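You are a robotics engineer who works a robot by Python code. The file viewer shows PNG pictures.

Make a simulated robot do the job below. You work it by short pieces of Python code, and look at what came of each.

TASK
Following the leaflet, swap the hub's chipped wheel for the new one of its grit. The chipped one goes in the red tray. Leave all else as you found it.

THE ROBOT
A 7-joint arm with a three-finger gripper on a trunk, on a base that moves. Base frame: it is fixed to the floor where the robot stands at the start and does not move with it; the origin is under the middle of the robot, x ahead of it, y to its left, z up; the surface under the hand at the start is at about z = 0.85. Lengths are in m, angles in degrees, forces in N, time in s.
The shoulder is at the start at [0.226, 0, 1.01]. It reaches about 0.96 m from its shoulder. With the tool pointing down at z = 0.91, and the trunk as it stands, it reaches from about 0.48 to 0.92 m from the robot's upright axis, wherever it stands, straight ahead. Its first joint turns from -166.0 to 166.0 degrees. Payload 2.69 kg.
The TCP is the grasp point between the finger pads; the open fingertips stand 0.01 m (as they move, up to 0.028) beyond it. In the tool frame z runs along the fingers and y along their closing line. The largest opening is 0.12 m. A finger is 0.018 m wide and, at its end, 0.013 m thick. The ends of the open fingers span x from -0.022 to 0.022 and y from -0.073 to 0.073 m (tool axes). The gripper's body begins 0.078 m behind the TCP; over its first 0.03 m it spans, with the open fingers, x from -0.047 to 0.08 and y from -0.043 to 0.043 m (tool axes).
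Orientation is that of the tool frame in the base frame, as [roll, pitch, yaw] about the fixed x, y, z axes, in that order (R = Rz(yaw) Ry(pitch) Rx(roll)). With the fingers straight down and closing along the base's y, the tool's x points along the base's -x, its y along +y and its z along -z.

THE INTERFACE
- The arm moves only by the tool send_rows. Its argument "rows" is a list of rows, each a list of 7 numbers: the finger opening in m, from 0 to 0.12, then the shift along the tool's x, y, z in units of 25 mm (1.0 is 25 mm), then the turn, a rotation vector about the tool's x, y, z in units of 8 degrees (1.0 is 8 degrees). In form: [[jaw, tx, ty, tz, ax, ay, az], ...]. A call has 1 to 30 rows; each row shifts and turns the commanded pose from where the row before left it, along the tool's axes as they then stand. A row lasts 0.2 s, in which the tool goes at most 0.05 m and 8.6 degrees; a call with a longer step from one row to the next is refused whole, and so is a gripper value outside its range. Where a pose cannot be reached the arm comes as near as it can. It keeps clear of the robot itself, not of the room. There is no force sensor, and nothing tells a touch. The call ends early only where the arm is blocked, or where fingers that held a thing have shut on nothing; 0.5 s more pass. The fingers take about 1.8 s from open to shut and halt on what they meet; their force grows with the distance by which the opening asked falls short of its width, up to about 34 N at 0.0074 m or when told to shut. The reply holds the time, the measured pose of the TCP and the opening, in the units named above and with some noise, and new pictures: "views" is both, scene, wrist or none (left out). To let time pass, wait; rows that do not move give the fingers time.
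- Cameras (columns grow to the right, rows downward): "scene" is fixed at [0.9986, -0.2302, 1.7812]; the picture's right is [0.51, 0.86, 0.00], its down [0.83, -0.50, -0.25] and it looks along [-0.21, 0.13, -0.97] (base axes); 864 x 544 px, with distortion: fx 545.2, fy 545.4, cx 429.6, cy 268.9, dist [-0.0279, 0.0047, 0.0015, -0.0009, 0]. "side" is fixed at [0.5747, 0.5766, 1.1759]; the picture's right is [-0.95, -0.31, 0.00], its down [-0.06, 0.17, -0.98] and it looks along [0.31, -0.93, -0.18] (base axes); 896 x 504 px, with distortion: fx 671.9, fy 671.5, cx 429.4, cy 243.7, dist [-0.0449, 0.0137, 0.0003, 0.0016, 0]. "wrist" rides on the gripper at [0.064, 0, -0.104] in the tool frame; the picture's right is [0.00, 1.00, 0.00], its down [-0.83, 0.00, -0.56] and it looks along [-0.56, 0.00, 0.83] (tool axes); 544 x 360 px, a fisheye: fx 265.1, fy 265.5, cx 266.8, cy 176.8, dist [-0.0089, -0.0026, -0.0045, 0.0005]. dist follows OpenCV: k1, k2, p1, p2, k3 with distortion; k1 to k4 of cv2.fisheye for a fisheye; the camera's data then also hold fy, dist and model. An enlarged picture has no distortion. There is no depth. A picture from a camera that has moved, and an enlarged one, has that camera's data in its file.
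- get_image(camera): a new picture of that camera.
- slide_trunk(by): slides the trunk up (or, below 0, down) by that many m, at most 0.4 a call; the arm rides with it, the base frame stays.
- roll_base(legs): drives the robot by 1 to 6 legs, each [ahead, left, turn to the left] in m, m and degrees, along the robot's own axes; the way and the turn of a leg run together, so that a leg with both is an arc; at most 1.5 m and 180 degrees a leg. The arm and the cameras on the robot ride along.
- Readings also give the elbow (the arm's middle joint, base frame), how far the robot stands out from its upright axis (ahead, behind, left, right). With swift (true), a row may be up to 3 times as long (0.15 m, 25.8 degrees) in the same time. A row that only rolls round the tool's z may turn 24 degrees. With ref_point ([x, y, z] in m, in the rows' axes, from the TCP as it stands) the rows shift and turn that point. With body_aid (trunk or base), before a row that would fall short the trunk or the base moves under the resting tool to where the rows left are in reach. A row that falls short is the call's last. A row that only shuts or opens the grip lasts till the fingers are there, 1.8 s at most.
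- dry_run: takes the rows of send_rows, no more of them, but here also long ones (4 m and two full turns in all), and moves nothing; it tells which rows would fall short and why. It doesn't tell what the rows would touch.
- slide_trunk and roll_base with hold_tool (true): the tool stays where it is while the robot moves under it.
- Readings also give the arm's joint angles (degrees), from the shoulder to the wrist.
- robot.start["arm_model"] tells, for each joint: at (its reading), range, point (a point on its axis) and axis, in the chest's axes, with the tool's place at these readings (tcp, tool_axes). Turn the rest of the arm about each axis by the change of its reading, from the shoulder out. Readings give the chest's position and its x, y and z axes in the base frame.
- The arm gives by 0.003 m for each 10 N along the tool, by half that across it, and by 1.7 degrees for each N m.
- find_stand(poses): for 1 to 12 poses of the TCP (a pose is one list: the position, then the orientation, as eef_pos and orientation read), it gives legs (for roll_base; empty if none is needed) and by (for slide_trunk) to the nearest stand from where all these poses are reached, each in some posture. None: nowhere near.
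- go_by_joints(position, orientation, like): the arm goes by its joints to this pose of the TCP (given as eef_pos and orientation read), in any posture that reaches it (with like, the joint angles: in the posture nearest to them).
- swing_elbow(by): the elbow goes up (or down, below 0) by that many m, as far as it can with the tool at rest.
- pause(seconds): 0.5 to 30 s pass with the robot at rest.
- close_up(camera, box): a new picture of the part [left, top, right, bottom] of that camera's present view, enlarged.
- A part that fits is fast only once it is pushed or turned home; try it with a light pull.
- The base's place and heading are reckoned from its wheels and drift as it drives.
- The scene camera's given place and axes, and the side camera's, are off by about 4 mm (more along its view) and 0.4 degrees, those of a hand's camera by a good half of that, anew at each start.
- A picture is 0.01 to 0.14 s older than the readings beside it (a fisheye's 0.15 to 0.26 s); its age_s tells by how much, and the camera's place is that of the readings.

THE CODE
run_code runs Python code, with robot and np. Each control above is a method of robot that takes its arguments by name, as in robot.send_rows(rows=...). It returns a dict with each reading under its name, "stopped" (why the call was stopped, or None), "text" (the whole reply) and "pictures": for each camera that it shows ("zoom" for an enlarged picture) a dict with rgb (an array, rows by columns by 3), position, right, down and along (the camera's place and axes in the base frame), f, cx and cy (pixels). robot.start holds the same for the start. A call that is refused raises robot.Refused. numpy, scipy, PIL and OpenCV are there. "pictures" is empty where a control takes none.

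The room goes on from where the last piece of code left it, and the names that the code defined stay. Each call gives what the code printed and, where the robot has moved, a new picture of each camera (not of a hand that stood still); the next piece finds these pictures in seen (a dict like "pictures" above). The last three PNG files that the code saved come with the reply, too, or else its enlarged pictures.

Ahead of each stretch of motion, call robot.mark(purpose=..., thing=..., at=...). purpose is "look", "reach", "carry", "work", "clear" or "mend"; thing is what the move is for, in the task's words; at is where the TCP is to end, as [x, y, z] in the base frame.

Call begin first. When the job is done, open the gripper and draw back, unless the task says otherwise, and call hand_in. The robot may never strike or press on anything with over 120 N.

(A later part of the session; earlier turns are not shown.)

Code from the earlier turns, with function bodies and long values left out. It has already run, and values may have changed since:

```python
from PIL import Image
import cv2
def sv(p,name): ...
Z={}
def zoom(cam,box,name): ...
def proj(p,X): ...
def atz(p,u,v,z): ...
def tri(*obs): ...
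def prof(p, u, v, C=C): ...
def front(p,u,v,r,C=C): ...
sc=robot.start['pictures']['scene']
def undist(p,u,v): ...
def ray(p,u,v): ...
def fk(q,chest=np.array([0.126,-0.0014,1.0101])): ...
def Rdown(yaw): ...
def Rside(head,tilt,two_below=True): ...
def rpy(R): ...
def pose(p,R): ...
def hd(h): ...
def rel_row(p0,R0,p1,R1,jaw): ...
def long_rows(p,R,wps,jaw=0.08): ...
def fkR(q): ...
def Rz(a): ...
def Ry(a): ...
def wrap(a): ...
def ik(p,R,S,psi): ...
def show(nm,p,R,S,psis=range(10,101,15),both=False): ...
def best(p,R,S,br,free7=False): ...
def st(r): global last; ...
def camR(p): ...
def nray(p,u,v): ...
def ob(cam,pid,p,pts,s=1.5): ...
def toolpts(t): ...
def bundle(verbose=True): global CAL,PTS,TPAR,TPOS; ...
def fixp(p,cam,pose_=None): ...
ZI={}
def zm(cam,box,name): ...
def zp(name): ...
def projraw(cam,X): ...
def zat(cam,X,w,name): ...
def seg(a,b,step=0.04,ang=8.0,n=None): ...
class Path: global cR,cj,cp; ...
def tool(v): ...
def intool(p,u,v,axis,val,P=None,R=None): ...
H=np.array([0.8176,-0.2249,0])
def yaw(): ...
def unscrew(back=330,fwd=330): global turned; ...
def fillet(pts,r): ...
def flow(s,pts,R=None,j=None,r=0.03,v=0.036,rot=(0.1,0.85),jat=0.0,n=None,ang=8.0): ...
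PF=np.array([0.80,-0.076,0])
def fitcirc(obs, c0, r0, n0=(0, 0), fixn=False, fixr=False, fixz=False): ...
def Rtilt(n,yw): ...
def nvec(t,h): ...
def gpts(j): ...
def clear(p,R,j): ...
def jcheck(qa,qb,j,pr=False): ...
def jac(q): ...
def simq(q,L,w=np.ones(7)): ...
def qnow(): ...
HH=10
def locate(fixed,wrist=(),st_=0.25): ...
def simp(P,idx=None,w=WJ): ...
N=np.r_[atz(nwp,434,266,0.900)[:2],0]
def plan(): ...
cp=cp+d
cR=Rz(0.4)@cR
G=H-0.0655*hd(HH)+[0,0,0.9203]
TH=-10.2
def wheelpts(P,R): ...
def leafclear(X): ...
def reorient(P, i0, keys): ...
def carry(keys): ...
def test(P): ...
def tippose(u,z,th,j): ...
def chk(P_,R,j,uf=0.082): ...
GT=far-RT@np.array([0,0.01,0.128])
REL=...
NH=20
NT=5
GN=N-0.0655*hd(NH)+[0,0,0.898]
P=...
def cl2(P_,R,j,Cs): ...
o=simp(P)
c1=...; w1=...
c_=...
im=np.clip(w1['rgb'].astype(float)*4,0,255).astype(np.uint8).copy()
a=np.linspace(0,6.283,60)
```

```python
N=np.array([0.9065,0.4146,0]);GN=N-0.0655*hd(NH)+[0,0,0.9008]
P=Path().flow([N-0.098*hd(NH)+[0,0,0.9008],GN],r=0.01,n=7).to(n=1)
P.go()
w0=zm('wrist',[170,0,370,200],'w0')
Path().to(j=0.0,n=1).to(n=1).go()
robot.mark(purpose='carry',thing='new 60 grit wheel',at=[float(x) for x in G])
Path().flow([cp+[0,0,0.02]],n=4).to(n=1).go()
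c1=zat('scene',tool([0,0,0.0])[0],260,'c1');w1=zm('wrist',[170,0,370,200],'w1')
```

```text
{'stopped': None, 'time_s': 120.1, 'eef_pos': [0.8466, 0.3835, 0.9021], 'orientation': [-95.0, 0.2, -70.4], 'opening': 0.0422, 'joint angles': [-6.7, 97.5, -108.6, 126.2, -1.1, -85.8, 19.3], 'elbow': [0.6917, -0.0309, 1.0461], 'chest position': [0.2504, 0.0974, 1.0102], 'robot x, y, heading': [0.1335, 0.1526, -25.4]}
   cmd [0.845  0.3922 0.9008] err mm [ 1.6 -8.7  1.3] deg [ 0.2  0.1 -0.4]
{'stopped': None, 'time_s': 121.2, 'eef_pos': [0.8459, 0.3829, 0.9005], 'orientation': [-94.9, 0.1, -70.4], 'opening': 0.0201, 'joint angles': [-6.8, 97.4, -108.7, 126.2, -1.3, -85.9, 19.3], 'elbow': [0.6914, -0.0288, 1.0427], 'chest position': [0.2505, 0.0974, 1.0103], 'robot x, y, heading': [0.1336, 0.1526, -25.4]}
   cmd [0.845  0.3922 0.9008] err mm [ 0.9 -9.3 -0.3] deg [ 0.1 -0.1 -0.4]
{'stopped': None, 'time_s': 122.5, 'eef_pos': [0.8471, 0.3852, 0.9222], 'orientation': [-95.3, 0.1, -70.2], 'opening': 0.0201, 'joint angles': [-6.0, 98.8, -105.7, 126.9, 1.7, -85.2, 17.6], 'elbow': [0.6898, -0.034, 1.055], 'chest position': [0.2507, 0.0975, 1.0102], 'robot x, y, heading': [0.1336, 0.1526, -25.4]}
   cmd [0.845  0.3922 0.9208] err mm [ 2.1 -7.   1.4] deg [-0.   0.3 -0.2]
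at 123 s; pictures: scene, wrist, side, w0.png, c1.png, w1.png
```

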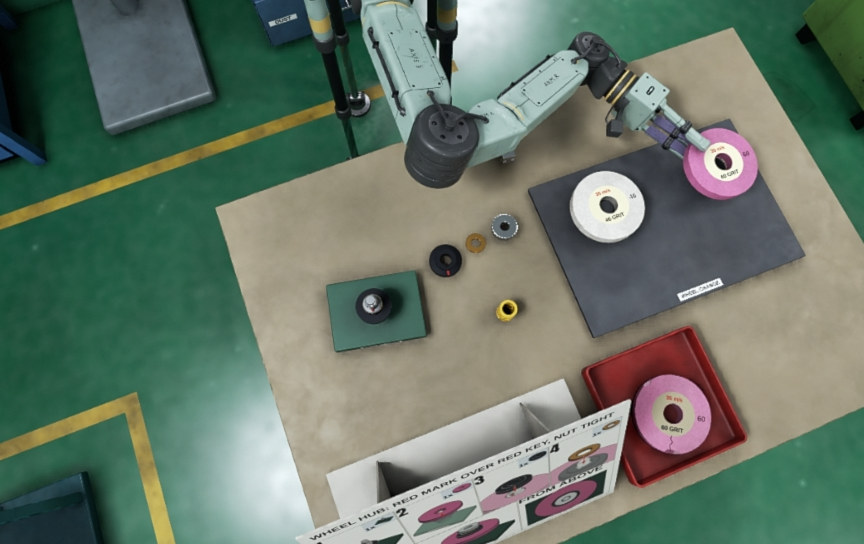

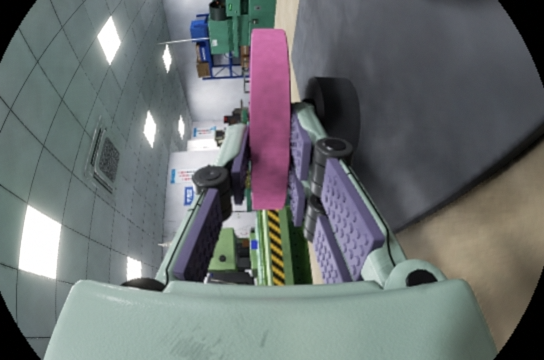

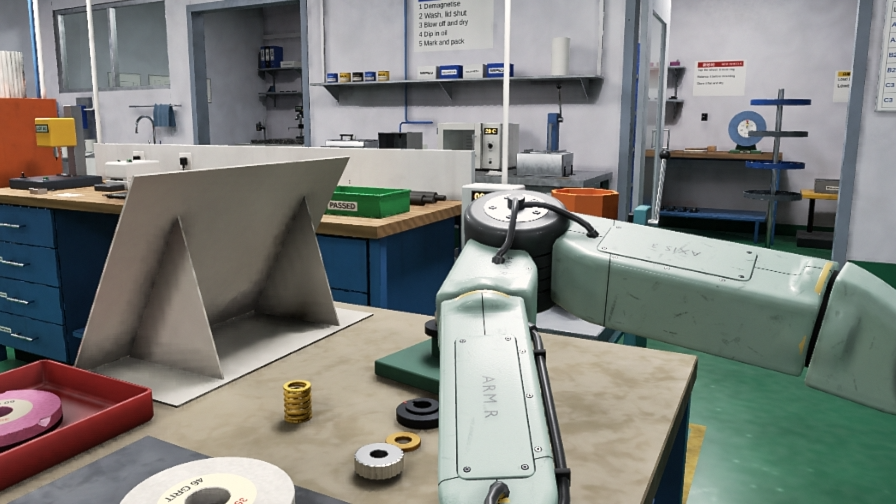

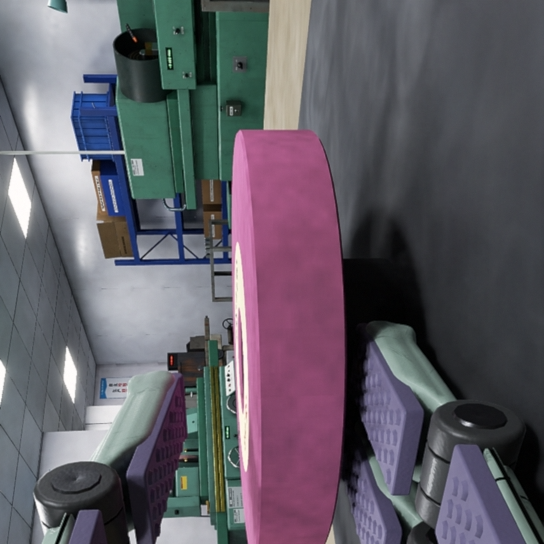

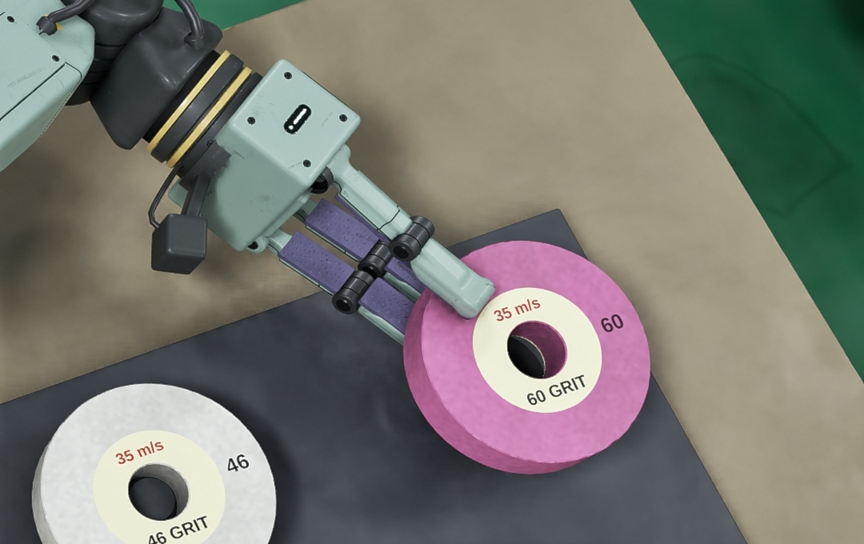

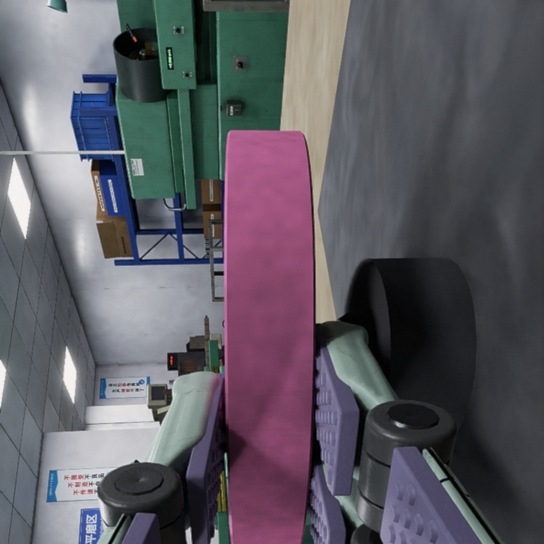

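```python
GH=H-0.0665*hd(HH)+[0,0,0.980]
def back(hh=HH):
    g=H-0.0665*hd(hh)+[0,0,0.980]
    P=Path().flow([cp+[0.005,-0.02,0.06],[0.875,0.10,0.985],[0.87,-0.05,0.99],[0.815,-0.14,1.0],g+[0.005,0.02,0.017],g],r=[0.04,0.08,0.06,0.06,0.02],n=23)
    return reorient(P,0,[(0,NH,NT),(0.3,15,0),(0.8,hh,0),(1,hh,0)]).to(n=2)
for hh in (10,20):
    P=back(hh);o=simp(P,list(range(1,25,2)));P.dry()
print([cl2(*l,[PTS['white']])[0] for l in P.L][:12],[float(clear(*l)[1]) for l in P.L][12:])
```

```text
1 [0.846 0.387 0.935] [  -6  100 -105  128    2  -88   18] [ 0.69 -0.03  1.06]
3 [0.85  0.363 0.973] [  -2  103 -101  130    4  -87   16] [ 0.68 -0.05  1.08]
5 [0.858 0.288 0.982] [  11  104 -101  137    1  -83   18] [ 0.65 -0.12  1.09]
7 [0.866 0.2   0.983] [  27  105 -101  141   -5  -73   19] [ 0.58 -0.2   1.1 ]
9 [0.872 0.112 0.985] [  44  105 -100  142  -10  -59   21] [ 0.5  -0.26  1.1 ]
11 [0.872 0.024 0.988] [ 59 103 -99 140 -16 -44  23] [ 0.41 -0.29  1.08]
13 [ 0.858 -0.062  0.992] [ 73  99 -97 137 -21 -28  25] [ 0.33 -0.3   1.06]
15 [ 0.817 -0.134  0.998] [ 86  94 -94 135 -24 -13  25] [ 0.24 -0.29  1.03]
17 [ 0.781 -0.185  0.998] [ 95  89 -92 133 -26  -2  24] [ 0.19 -0.27  1.  ]
19 [ 0.758 -0.218  0.993] [100  86 -91 130 -27   6  23] [ 0.16 -0.25  0.98]
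21 [ 0.753 -0.235  0.982] [101  83 -91 128 -28   9  22] [ 0.16 -0.25  0.96]
23 [ 0.752 -0.236  0.98 ] [101  82 -91 128 -28  10  22] [ 0.16 -0.25  0.96]
25 rows: every row is in reach
1 [0.846 0.387 0.935] [  -6  100 -105  128    2  -88   18] [ 0.69 -0.03  1.06]
3 [0.85  0.363 0.973] [  -2  103 -101  130    4  -87   16] [ 0.68 -0.05  1.08]
5 [0.858 0.287 0.982] [  11  104 -101  137    1  -83   18] [ 0.65 -0.12  1.09]
7 [0.866 0.198 0.983] [  29  105 -101  141   -5  -71   20] [ 0.58 -0.2   1.1 ]
9 [0.872 0.109 0.985] [  47  104 -100  141  -12  -54   22] [ 0.48 -0.26  1.09]
11 [0.872 0.02  0.988] [ 62 101 -98 138 -19 -35  24] [ 0.39 -0.29  1.07]
13 [ 0.856 -0.067  0.992] [ 75  94 -95 133 -24 -15  25] [ 0.31 -0.3   1.03]
15 [ 0.815 -0.14   0.998] [ 87  87 -91 129 -27   3  24] [ 0.24 -0.29  0.99]
17 [ 0.782 -0.193  0.998] [ 94  82 -88 125 -27  16  23] [ 0.2  -0.27  0.96]
19 [ 0.761 -0.229  0.993] [ 97  79 -86 121 -27  24  21] [ 0.18 -0.26  0.95]
21 [ 0.756 -0.246  0.982] [ 97  77 -87 118 -27  27  20] [ 0.18 -0.25  0.93]
23 [ 0.755 -0.248  0.98 ] [ 97  77 -87 118 -27  28  19] [ 0.18 -0.25  0.93]
25 rows: every row is in reach
[0.057, 0.058, 0.06, 0.066, 0.073, 0.065, 0.046, 0.041, 0.045, 0.053, 0.068, 0.089] [0.086, 0.056, 0.047, 0.034, 0.03, 0.036, 0.026, 0.024, 0.025, 0.026, 0.027, 0.027, 0.027, 0.027]
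at 123 s; pictures: scene, wrist, side
```

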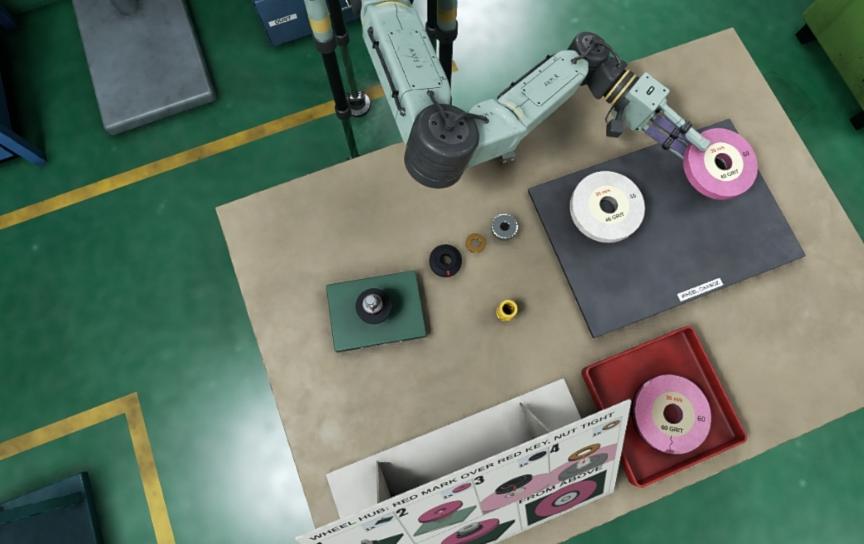

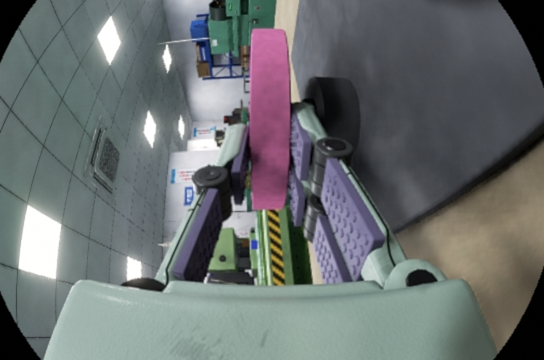

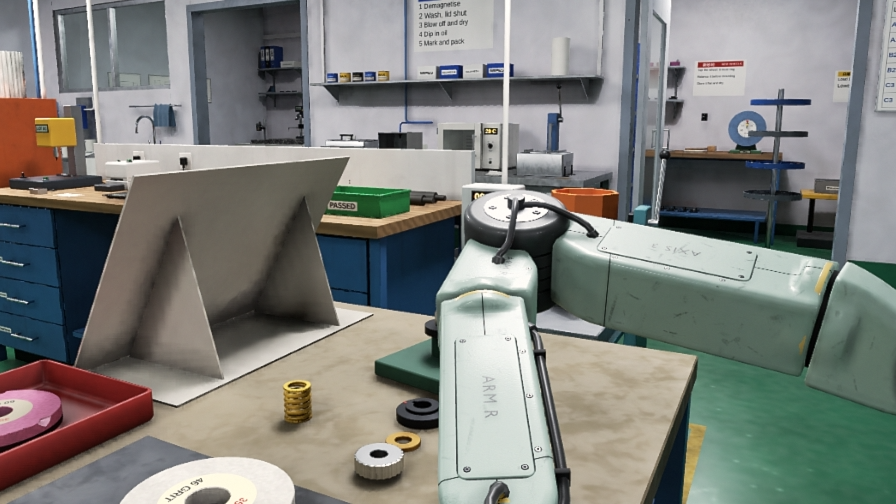

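```python
HH=20
robot.mark(purpose='carry',thing='new 60 grit wheel',at=[float(x) for x in H-0.0665*hd(HH)+[0,0,0.92]])
P=back(20);P.go()
c1=zm('scene',[322,262,418,322],'c1');p=zm('side',[385,238,515,325],'s1');w1=zm('wrist',[190,0,410,220],'w1')
```

```text
{'stopped': None, 'time_s': 128.3, 'eef_pos': [0.7551, -0.2552, 0.9822], 'orientation': [-90.1, 0.0, -70.4], 'opening': 0.0201, 'joint angles': [96.6, 73.9, -84.3, 117.3, -35.1, 29.0, 26.1], 'elbow': [0.1875, -0.2597, 0.9118], 'chest position': [0.2507, 0.0973, 1.0099], 'robot x, y, heading': [0.1336, 0.1526, -25.4]}
   cmd [ 0.7551 -0.2476  0.98  ] err mm [-0.  -7.6  2.2] deg [-0.   0.1 -0.4]
at 128 s; pictures: scene, wrist, side, c1.png, s1.png, w1.png
```

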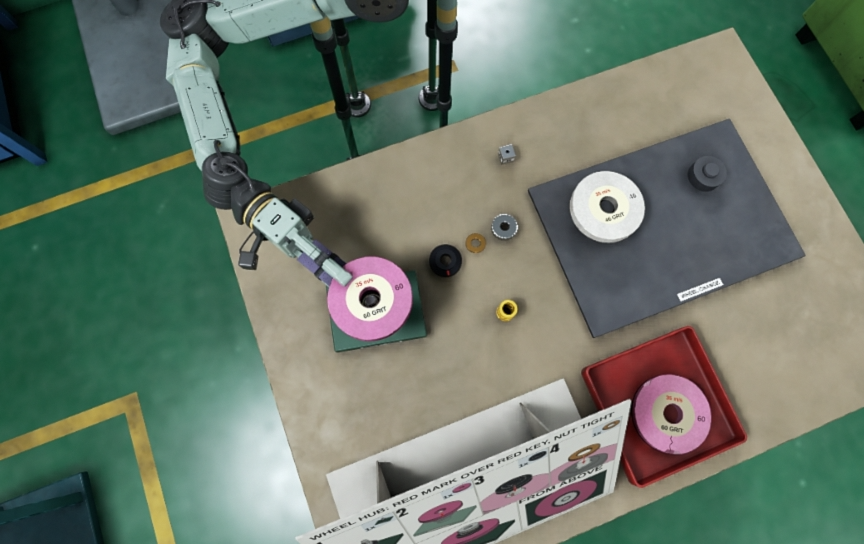

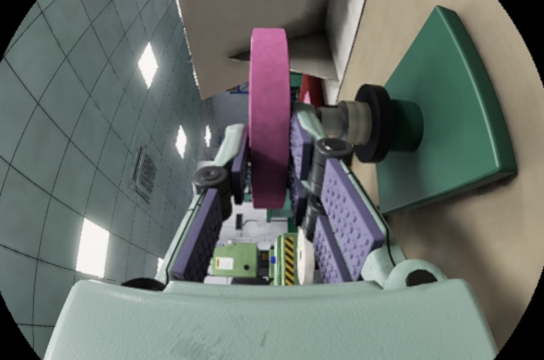

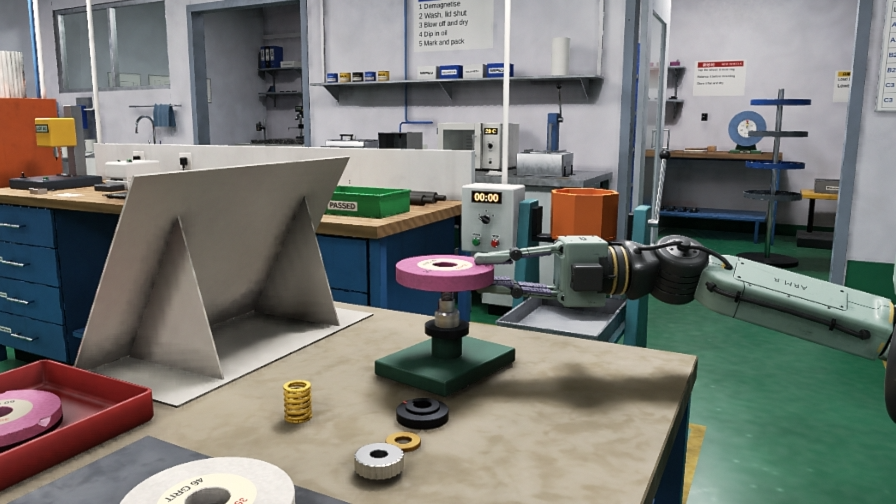

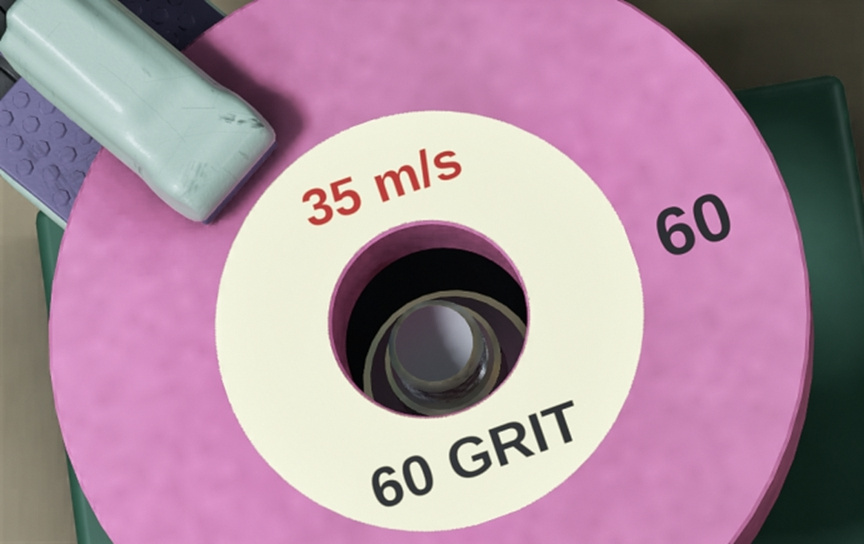

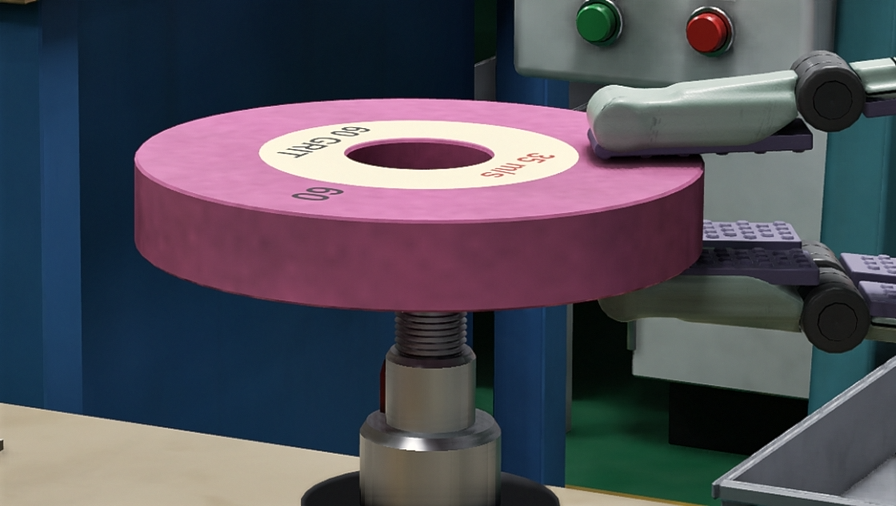

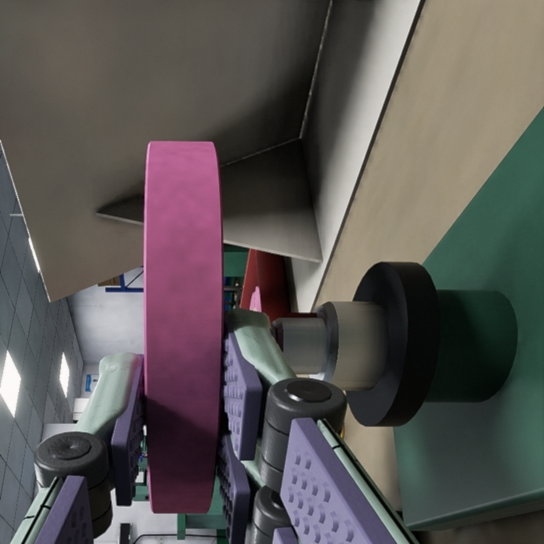

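```python
def label_edge(pic,thr=0.5):
    im=pic['rgb'].astype(float);m=((im[...,1]>205)&(im[...,0]>215)&(im[...,0]-im[...,2]>8)&(im[...,0]>=im[...,1]-6)).astype(np.uint8)
    m=cv2.morphologyEx(m,cv2.MORPH_CLOSE,np.ones((5,5),np.uint8));cs,_=cv2.findContours(m,cv2.RETR_EXTERNAL,cv2.CHAIN_APPROX_NONE);c=max(cs,key=cv2.contourArea)
    h=cv2.convexHull(c)[:,0].astype(float);return h[::max(1,len(h)//30)]
def wheelpose(c1,p):
    return fitcirc([(c1,0,label_edge(c1)),(p,0,label_edge(p))],tool([0,-0.01,0.067])[0],np.array([0.035]))
wc,wn,_=wheelpose(c1,p)
print(tri((c1,429.5,319),(p,420,154)),'spindle',atz(c1,434,343,0.9589))
print('outer',fitcirc([(p,0,[(137,160),(420,98),(420,220),(250,207),(600,206),(250,110),(560,106)]),(c1,0,[(52,330),(806,320),(700,62),(100,512),(742,530)])],wc,np.array([0.0618])))
print('stand',atz(fixp(sc,'scene'),711,169,0.888))
```

```text
c [ 0.8204 -0.2238  0.9897] n [-0.0074 -0.0012  1.    ] tilt 0.4 dir -171 r [0.0349] rms 0.24
(array([ 0.8202, -0.2238,  0.9894]), [0.00028761233046166316, 0.00028761233046159697]) spindle [ 0.8176 -0.225   0.9589]
c [ 0.8206 -0.2237  0.9894] n [0.0022 0.0043 1.    ] tilt 0.3 dir 63 r [0.0616] rms 0.81
outer (array([ 0.8206, -0.2237,  0.9894]), array([0.0022, 0.0043, 1.    ]), array([0.0616]))
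stand [0.9052 0.4123 0.888 ]
at 128 s; pictures: none, as the robot has not moved
```

```python
d=np.array([0.8176,-0.225,0])-np.r_[wc[:2],0]
Path().flow([cp+d+[0,0,-0.010],cp+d+[0,0,-0.038]],r=0.005,n=6).to(n=2).go()
c1=zm('scene',[322,268,418,328],'c1');p=zm('side',[385,262,515,349],'s1')
wc,wn,_=wheelpose(c1,p)
```

```text
{'stopped': None, 'time_s': 130.0, 'eef_pos': [0.7523, -0.2574, 0.9426], 'orientation': [-90.1, 0.0, -70.4], 'opening': 0.0201, 'joint angles': [97.9, 69.8, -87.5, 116.6, -36.7, 30.5, 22.2], 'elbow': [0.185, -0.2451, 0.8847], 'chest position': [0.2507, 0.0972, 1.0099], 'robot x, y, heading': [0.1335, 0.1526, -25.4]}
   cmd [ 0.7523 -0.2489  0.942 ] err mm [-0.  -8.5  0.6] deg [-0.   0.1 -0.4]
c [ 0.8165 -0.225   0.9522] n [-0.007  -0.0017  1.    ] tilt 0.4 dir -166 r [0.0349] rms 0.24
at 130 s; pictures: scene, wrist, side, c1.png, s1.png
```

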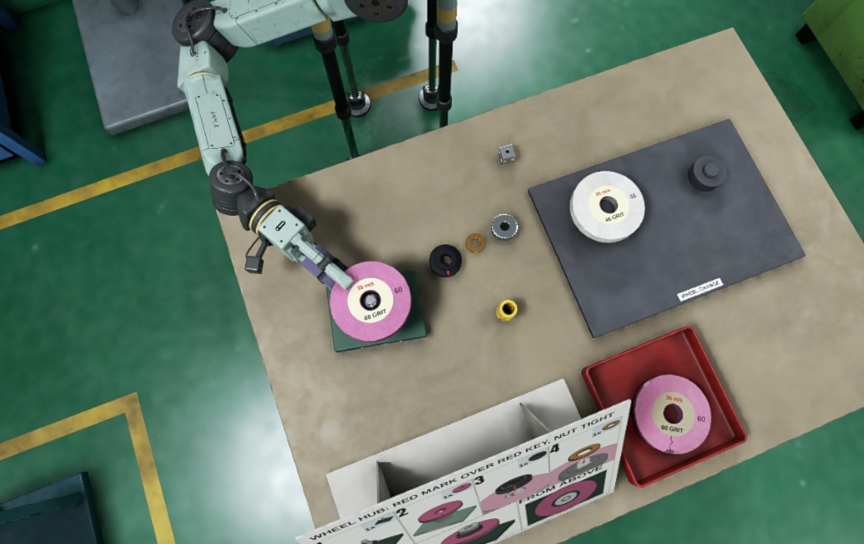

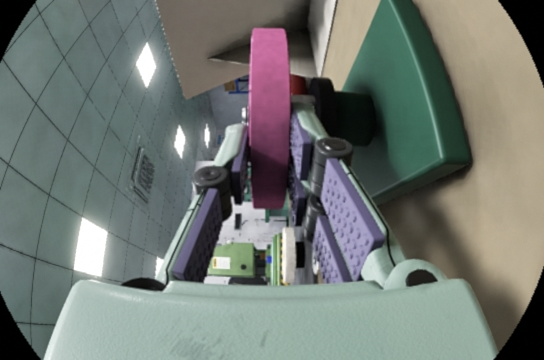

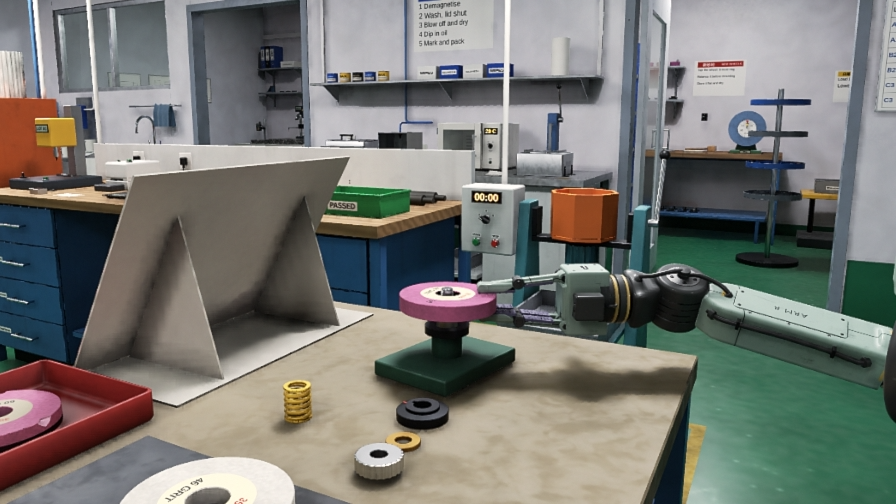

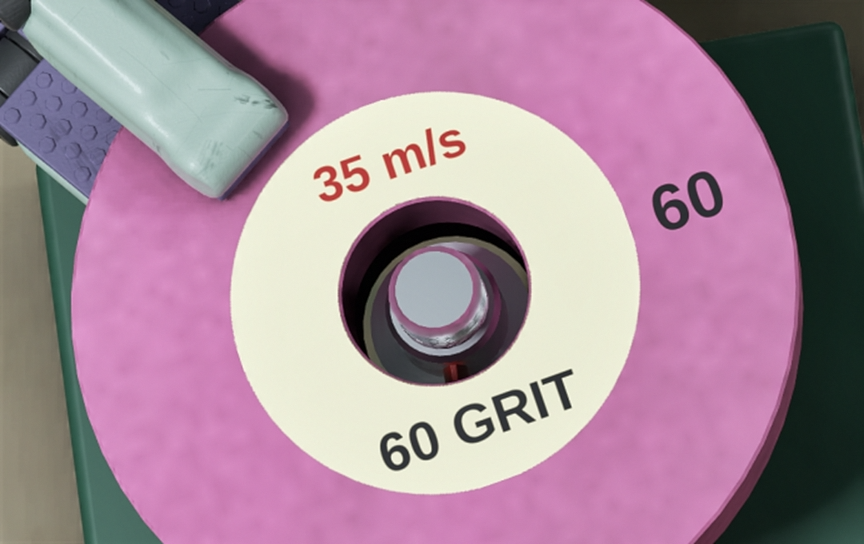

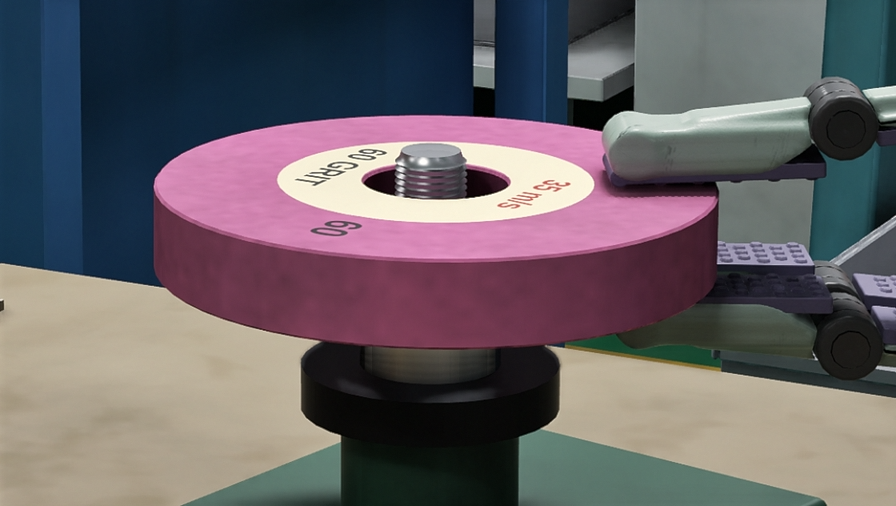

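```python
r=Path().to(dp=[0.0009,0,-0.003],n=1).to(dp=[0,0,-0.009],n=3).go()
assert r['eef_pos'][2]-cp[2]<0.004
Path().to(dp=[0,0,-0.0105],n=4).to(n=1).go()
c1=zm('scene',[322,270,418,330],'c1');p=zm('side',[390,268,505,345],'s1')
wc,wn,_=wheelpose(c1,p)
```

```text
{'stopped': None, 'time_s': 131.2, 'eef_pos': [0.7537, -0.2571, 0.9316], 'orientation': [-90.0, 0.0, -70.4], 'opening': 0.0201, 'joint angles': [98.0, 68.4, -88.6, 116.1, -37.2, 30.8, 20.9], 'elbow': [0.186, -0.2439, 0.8763], 'chest position': [0.2505, 0.0972, 1.0099], 'robot x, y, heading': [0.1335, 0.1526, -25.5]}
   cmd [ 0.7532 -0.2489  0.93  ] err mm [ 0.5 -8.2  1.6] deg [ 0.  -0.  -0.4]
{'stopped': None, 'time_s': 132.3, 'eef_pos': [0.753, -0.2566, 0.9215], 'orientation': [-89.8, 0.0, -70.4], 'opening': 0.0201, 'joint angles': [98.2, 67.1, -89.4, 115.7, -37.6, 31.1, 19.7], 'elbow': [0.1859, -0.2383, 0.8668], 'chest position': [0.2503, 0.0973, 1.01], 'robot x, y, heading': [0.1335, 0.1526, -25.5]}
   cmd [ 0.7532 -0.2489  0.9195] err mm [-0.2 -7.7  2. ] deg [ 0.1 -0.2 -0.4]
c [ 0.8179 -0.2249  0.9304] n [-0.0055 -0.0013  1.    ] tilt 0.3 dir -167 r [0.0349] rms 0.23
at 132 s; pictures: scene, wrist, side, c1.png, s1.png
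```

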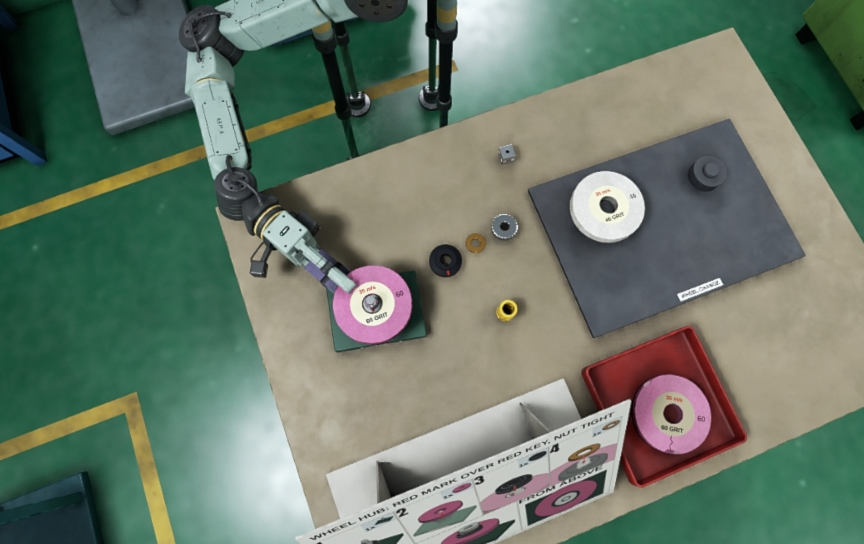

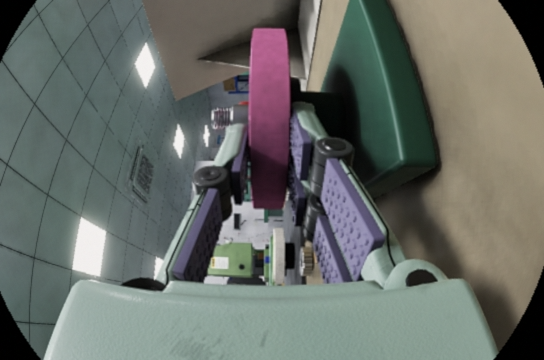

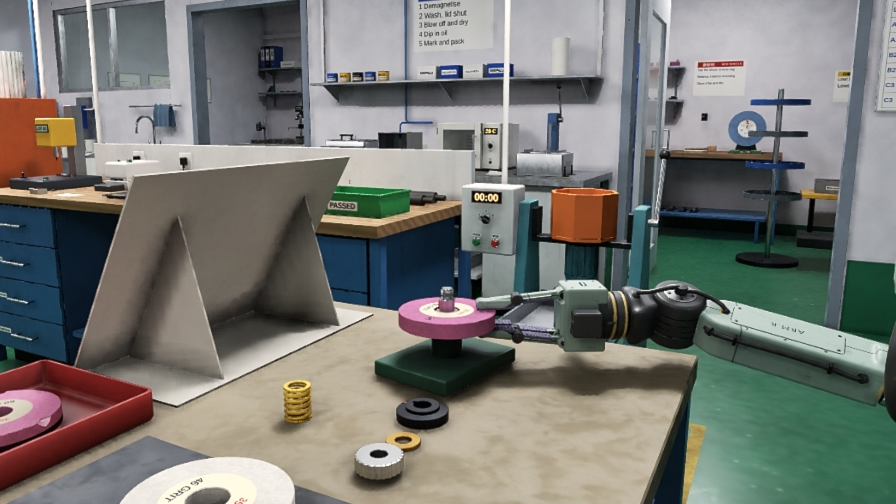

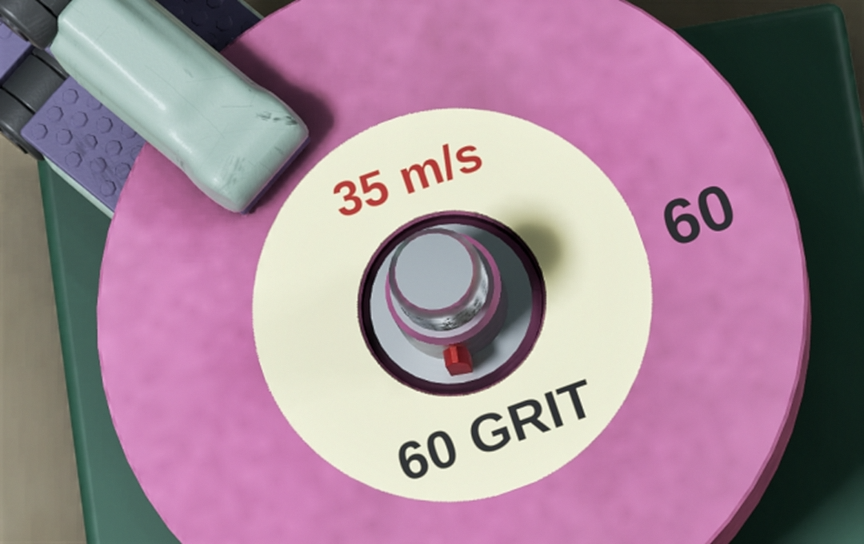

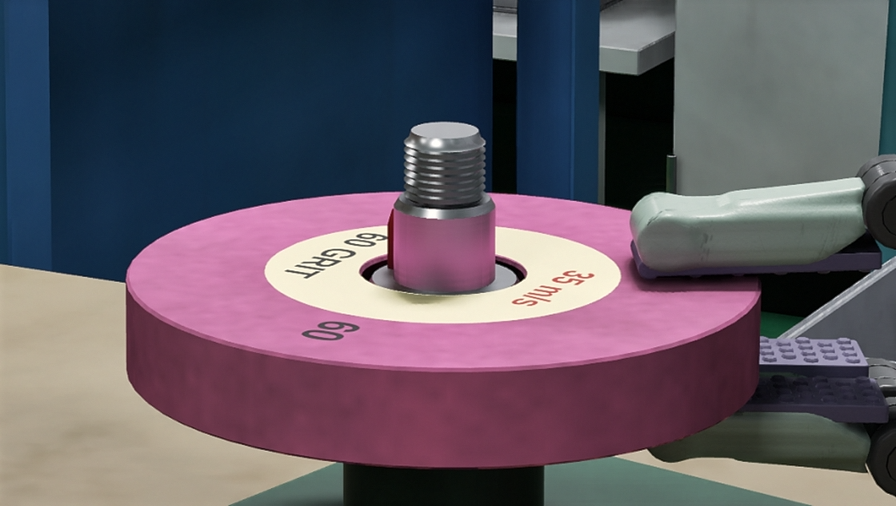

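```python
cf=zat('scene',PF+[0,0.03,0.86],110,'cf')
def toflange():
    P=Path().to(j=0.042,n=1);i0=1
    a=cp-hd(HH)*0.06
    P.flow([a,a+[-0.005,0.01,0.06],[0.74,-0.10,0.99],PF+[-0.005,0,0.965],PF+[0,0,0.905]],r=[0.018,0.03,0.05,0.03],n=19,j=0.074,jat=0.5)
    return reorient(P,i0,[(0,HH,0),(0.22,HH,0),(0.85,17,90),(1,17,90)]).to(n=2)
P=toflange();o=simp(P,list(range(1,22,2)));print([tuple(map(float,clear(*l))) for l in P.L]);P.dry()
```

```text
1 [ 0.75 -0.25  0.92] [ 99  67 -90 116 -38  32  19] [ 0.18 -0.23  0.87]
3 [ 0.727 -0.258  0.92 ] [103  66 -89 116 -37  35  19] [ 0.17 -0.22  0.86]
5 [ 0.695 -0.265  0.943] [106  76 -88 119 -34  37  23] [ 0.14 -0.22  0.92]
7 [ 0.701 -0.23   0.981] [105 100 -86 125 -29  31  35] [ 0.14 -0.23  1.07]
9 [ 0.718 -0.174  0.985] [102 122 -84 129 -24  27  45] [ 0.19 -0.2   1.21]
11 [ 0.737 -0.119  0.987] [ 97 143 -81 129 -17  30  54] [ 0.26 -0.14  1.3 ]
13 [ 0.777 -0.084  0.972] [ 72 158 -98 120 -13  38  61] [ 0.36 -0.08  1.34]
15 [ 0.797 -0.076  0.938] [  37  158 -128  110  -17   50   69] [ 0.44 -0.07  1.33]
17 [ 0.799 -0.076  0.913] [  23  154 -140  105  -20   56   73] [ 0.48 -0.06  1.32]
19 [ 0.8   -0.076  0.905] [  23  153 -140  105  -21   55   73] [ 0.49 -0.06  1.32]
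21 [ 0.8   -0.076  0.905] [  23  153 -140  105  -21   55   73] [ 0.49 -0.06  1.32]
[(0.02, 0.0), (0.02, 0.011), (0.02, 0.011), (0.02, 0.011), (0.02, 0.011), (0.021, 0.028), (0.057, 0.039), (0.081, 0.042), (0.09, 0.036), (0.09, 0.031), (0.091, 0.033), (0.081, 0.043), (0.084, 0.054), (0.082, 0.062), (0.076, 0.062), (0.065, 0.063), (0.053, 0.063), (0.045, 0.065), (0.035, 0.066), (0.029, 0.066), (0.027, 0.066), (0.027, 0.066), (0.027, 0.066)]
22 rows: every row is in reach
at 132 s; pictures: scene, wrist, side, cf.png
```

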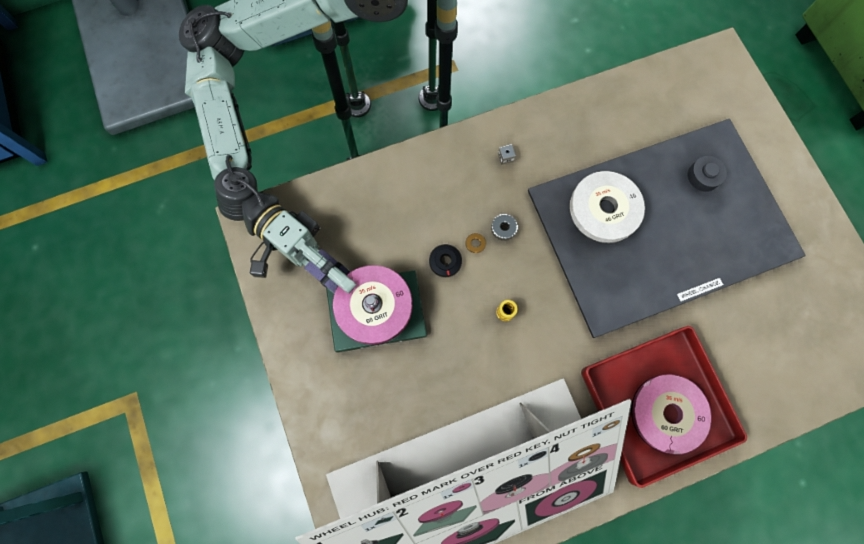

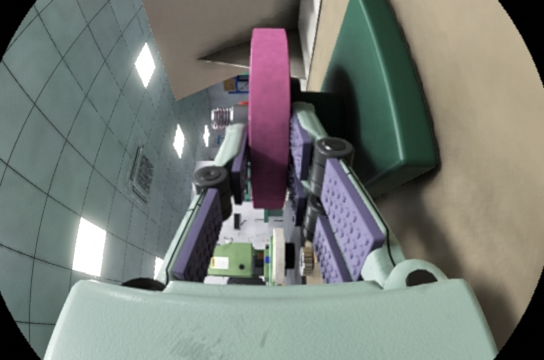

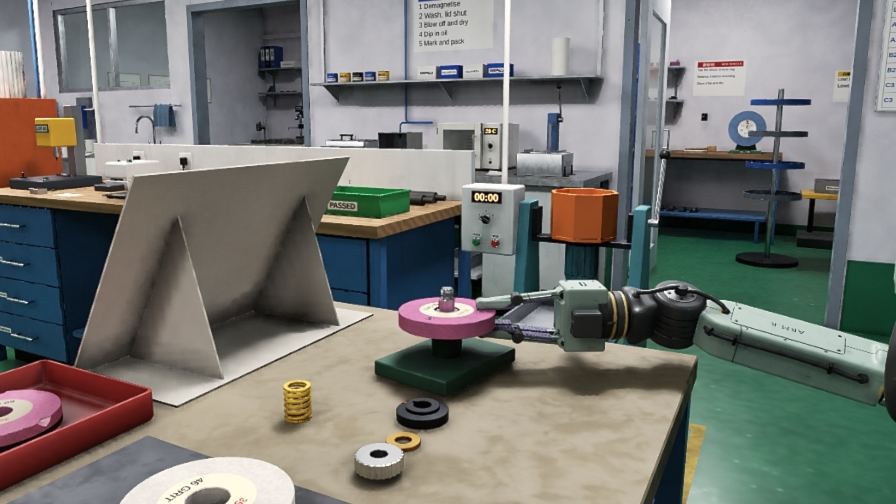

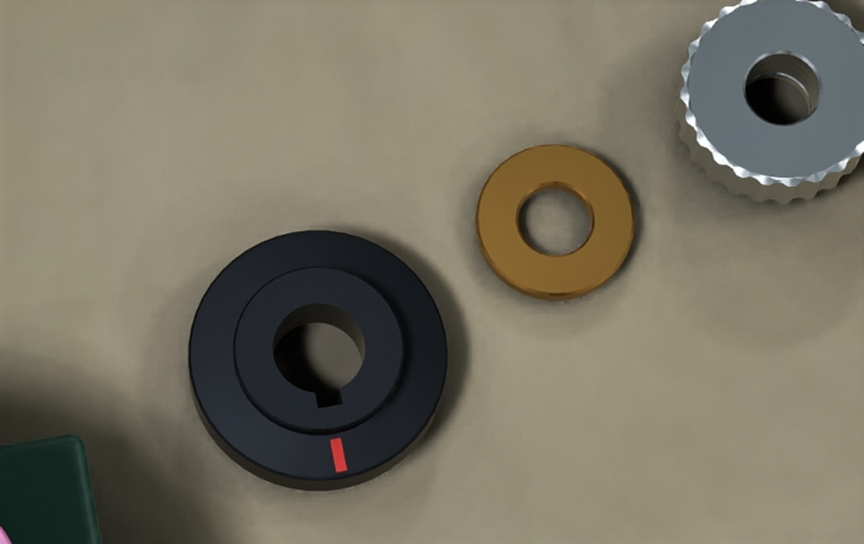

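```python
F0=atz(cf,319,348.5,0.864);Wt=atz(cf,555.5,218.5,0.852);Nt=atz(cf,782.5,88,0.866);mk=atz(cf,341,471,0.859)-F0
print(F0,Wt,Nt,np.degrees(np.arctan2(mk[1],mk[0])))
PF=np.r_[F0[:2],0];PW=np.r_[Wt[:2],0];PN=np.r_[Nt[:2],0]
P=toflange()
robot.mark(purpose='clear',thing='new 60 grit wheel',at=[float(x) for x in cp-hd(HH)*0.06])
A=Path();A.L=P.L[:2];A.go()
robot.mark(purpose='reach',thing='flange',at=[float(x) for x in PF+[0,0,0.879]])
B=Path();B.L=P.L[1:];B.go()
w1=zm('wrist',[169,26,369,226],'w1');p=zat('side',PF+[0,0,0.885],200,'s1');c1=zm('scene',[322,270,418,330],'c1');p2=zm('side',[390,268,505,345],'s2')
sv(w1,'w1.png');sv(p,'s1.png')
```

```text
[ 0.8011 -0.0771  0.864 ] [ 0.7998 -0.0134  0.852 ] [0.8029 0.0432 0.866 ] -20.504382482056272
{'stopped': None, 'time_s': 133.1, 'eef_pos': [0.7525, -0.256, 0.9208], 'orientation': [-89.8, 0.0, -70.3], 'opening': 0.0423, 'joint angles': [98.3, 67.0, -89.5, 115.8, -37.7, 31.0, 19.7], 'elbow': [0.1863, -0.2408, 0.8696], 'chest position': [0.2504, 0.0974, 1.0099], 'robot x, y, heading': [0.1336, 0.1526, -25.4]}
   cmd [ 0.7532 -0.2489  0.9195] err mm [-0.7 -7.1  1.3] deg [ 0.1 -0.2 -0.3]
{'stopped': None, 'time_s': 138.7, 'eef_pos': [0.8002, -0.0847, 0.9074], 'orientation': [179.9, 0.1, -73.3], 'opening': 0.0742, 'joint angles': [45.8, 109.0, -85.0, 103.9, -70.2, 90.3, 106.7], 'elbow': [0.4814, -0.2576, 1.1313], 'chest position': [0.2512, 0.0972, 1.0096], 'robot x, y, heading': [0.1336, 0.1526, -25.4]}
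   cmd [ 0.8011 -0.0771  0.905 ] err mm [-0.9 -7.6  2.4] deg [ 0.1  0.1 -0.3]
at 139 s; pictures: scene, wrist, side, s2.png, w1.png, s1.png
```

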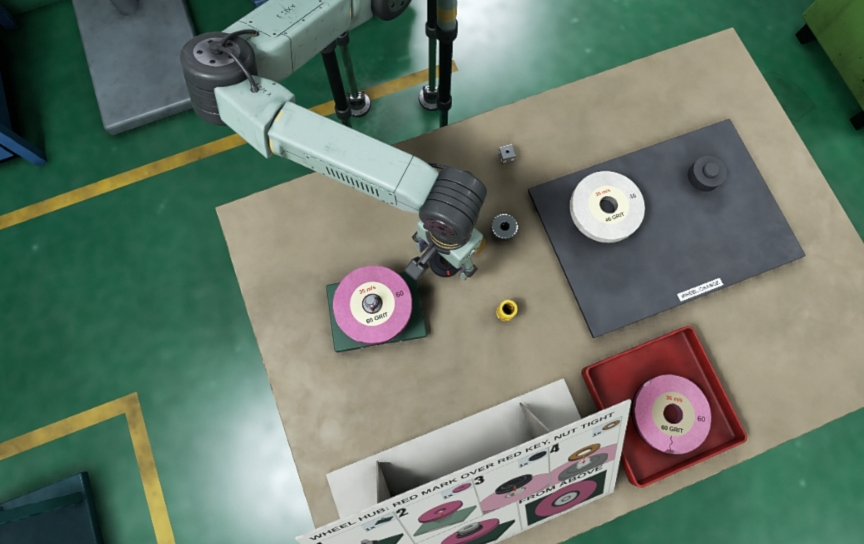

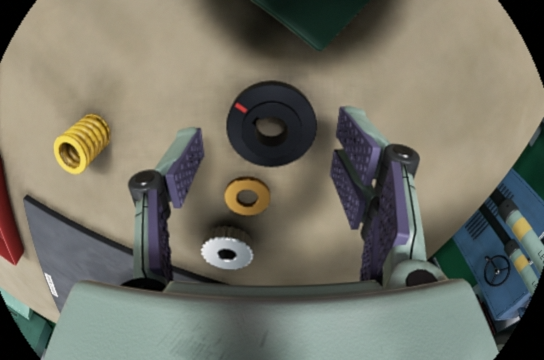

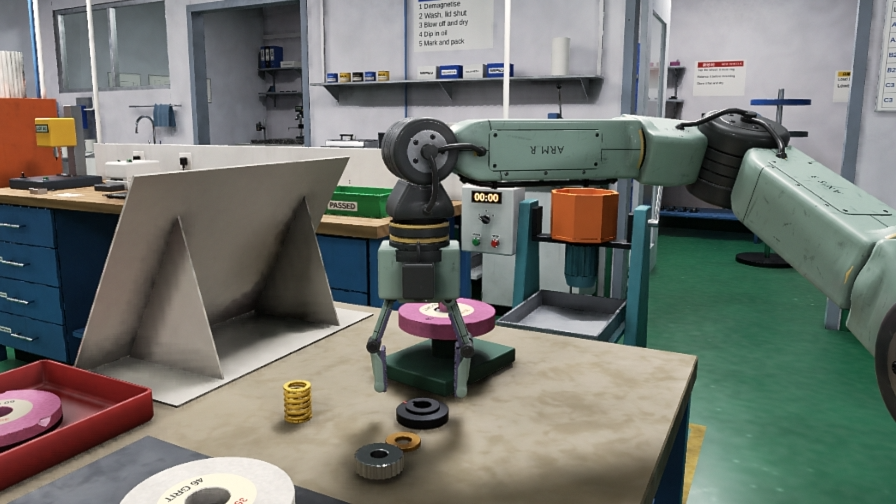

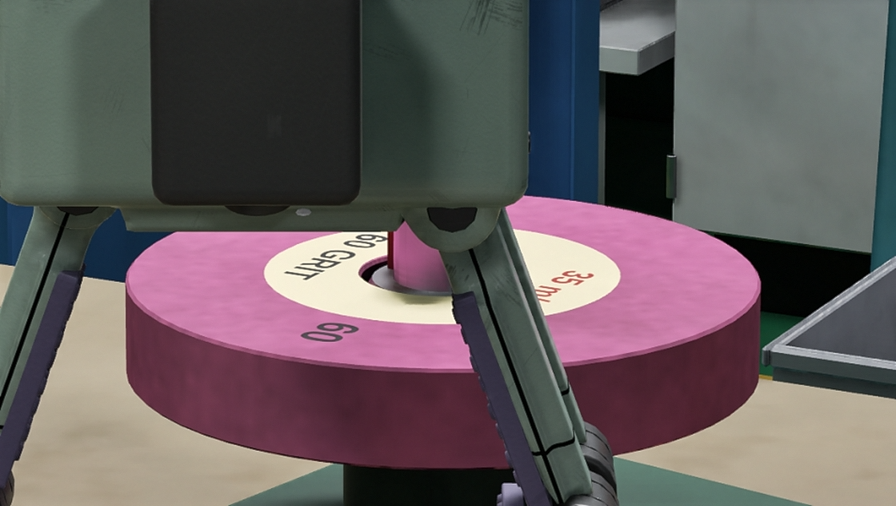

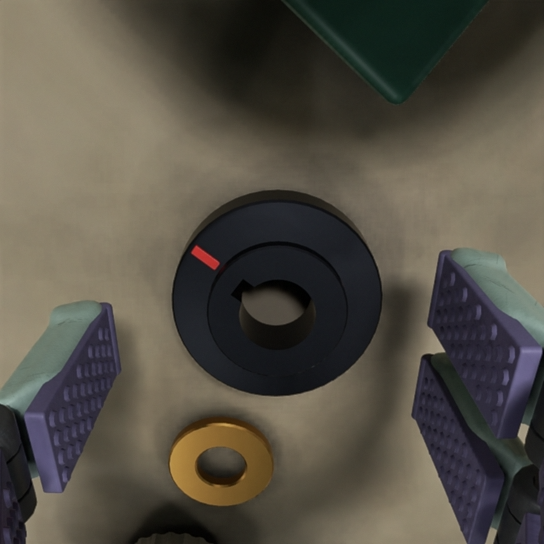

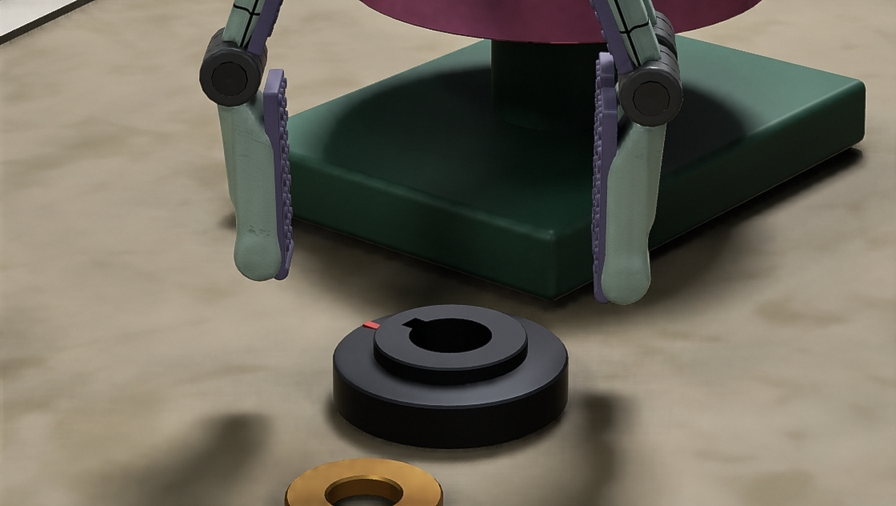

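```python
a,_,_=fitcirc([(w1,0,[(172.5,298),(382,298),(277,396),(277,200.5)])],PF+[0,0,0.858],np.array([0.029]),fixn=True,fixr=True)
b,_,_=fitcirc([(zp('w_flange_table'),0,[(142,270),(401,270),(271,385),(271,152.5)])],PF+[0,0,0.858],np.array([0.029]),fixn=True,fixr=True)
print('rel now',a-cp,'ref',b-ZI['w_flange_table'][1])
x=locate([(p,{(-0.011,-0.050,-0.0245):(229,77),(-0.024,0.050,-0.0245):(651,98)})],[('w1',[(F0,(277.5,314)),(Wt,(221,466)),(PTS['bc1'],(398,99))])],st_=0.1)
```

```text
c [ 0.7983 -0.0755  0.856 ] n [-0.  0.  1.] tilt 0.0 dir 105 r [0.029] rms 0.11
c [ 0.8004 -0.078   0.8586] n [-0.  0.  1.] tilt 0.0 dir 106 r [0.029] rms 0.47
rel now [-0.0027  0.0015 -0.049 ] ref [ 0.0004 -0.002  -0.0201]
dpos mm [ 2.375  -0.4828  3.5899] drot [-0.0308  0.0089  0.0778] res [-0.4  0.8  0.1  0.9 -0.1 -2.3  1.6 -3.2 -1.2  3.4 -0.3  0.1  0.1]
at 139 s; pictures: none, as the robot has not moved
```

```python
cp=cp+np.array([0.0028,-0.0018,0.0033])
Path().flow([PF+[0,0,0.8792]],n=4).to(n=2).go()
w1=zm('wrist',[169,46,369,246],'w1')
Image.fromarray(np.hstack([w1['rgb'],Z['w_flange_seat']['rgb']])).save('o.png')
```

```text
{'stopped': None, 'time_s': 140.0, 'eef_pos': [0.7987, -0.0837, 0.8789], 'orientation': [179.9, 0.1, -73.3], 'opening': 0.0742, 'joint angles': [46.0, 107.3, -87.5, 106.2, -72.6, 87.7, 107.8], 'elbow': [0.483, -0.2613, 1.1162], 'chest position': [0.2512, 0.0972, 1.0097], 'robot x, y, heading': [0.1335, 0.1526, -25.4]}
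   cmd [ 0.8011 -0.0771  0.8792] err mm [-2.4 -6.6 -0.3] deg [ 0.1  0.1 -0.3]
at 140 s; pictures: scene, wrist, side, w1.png, o.png
```

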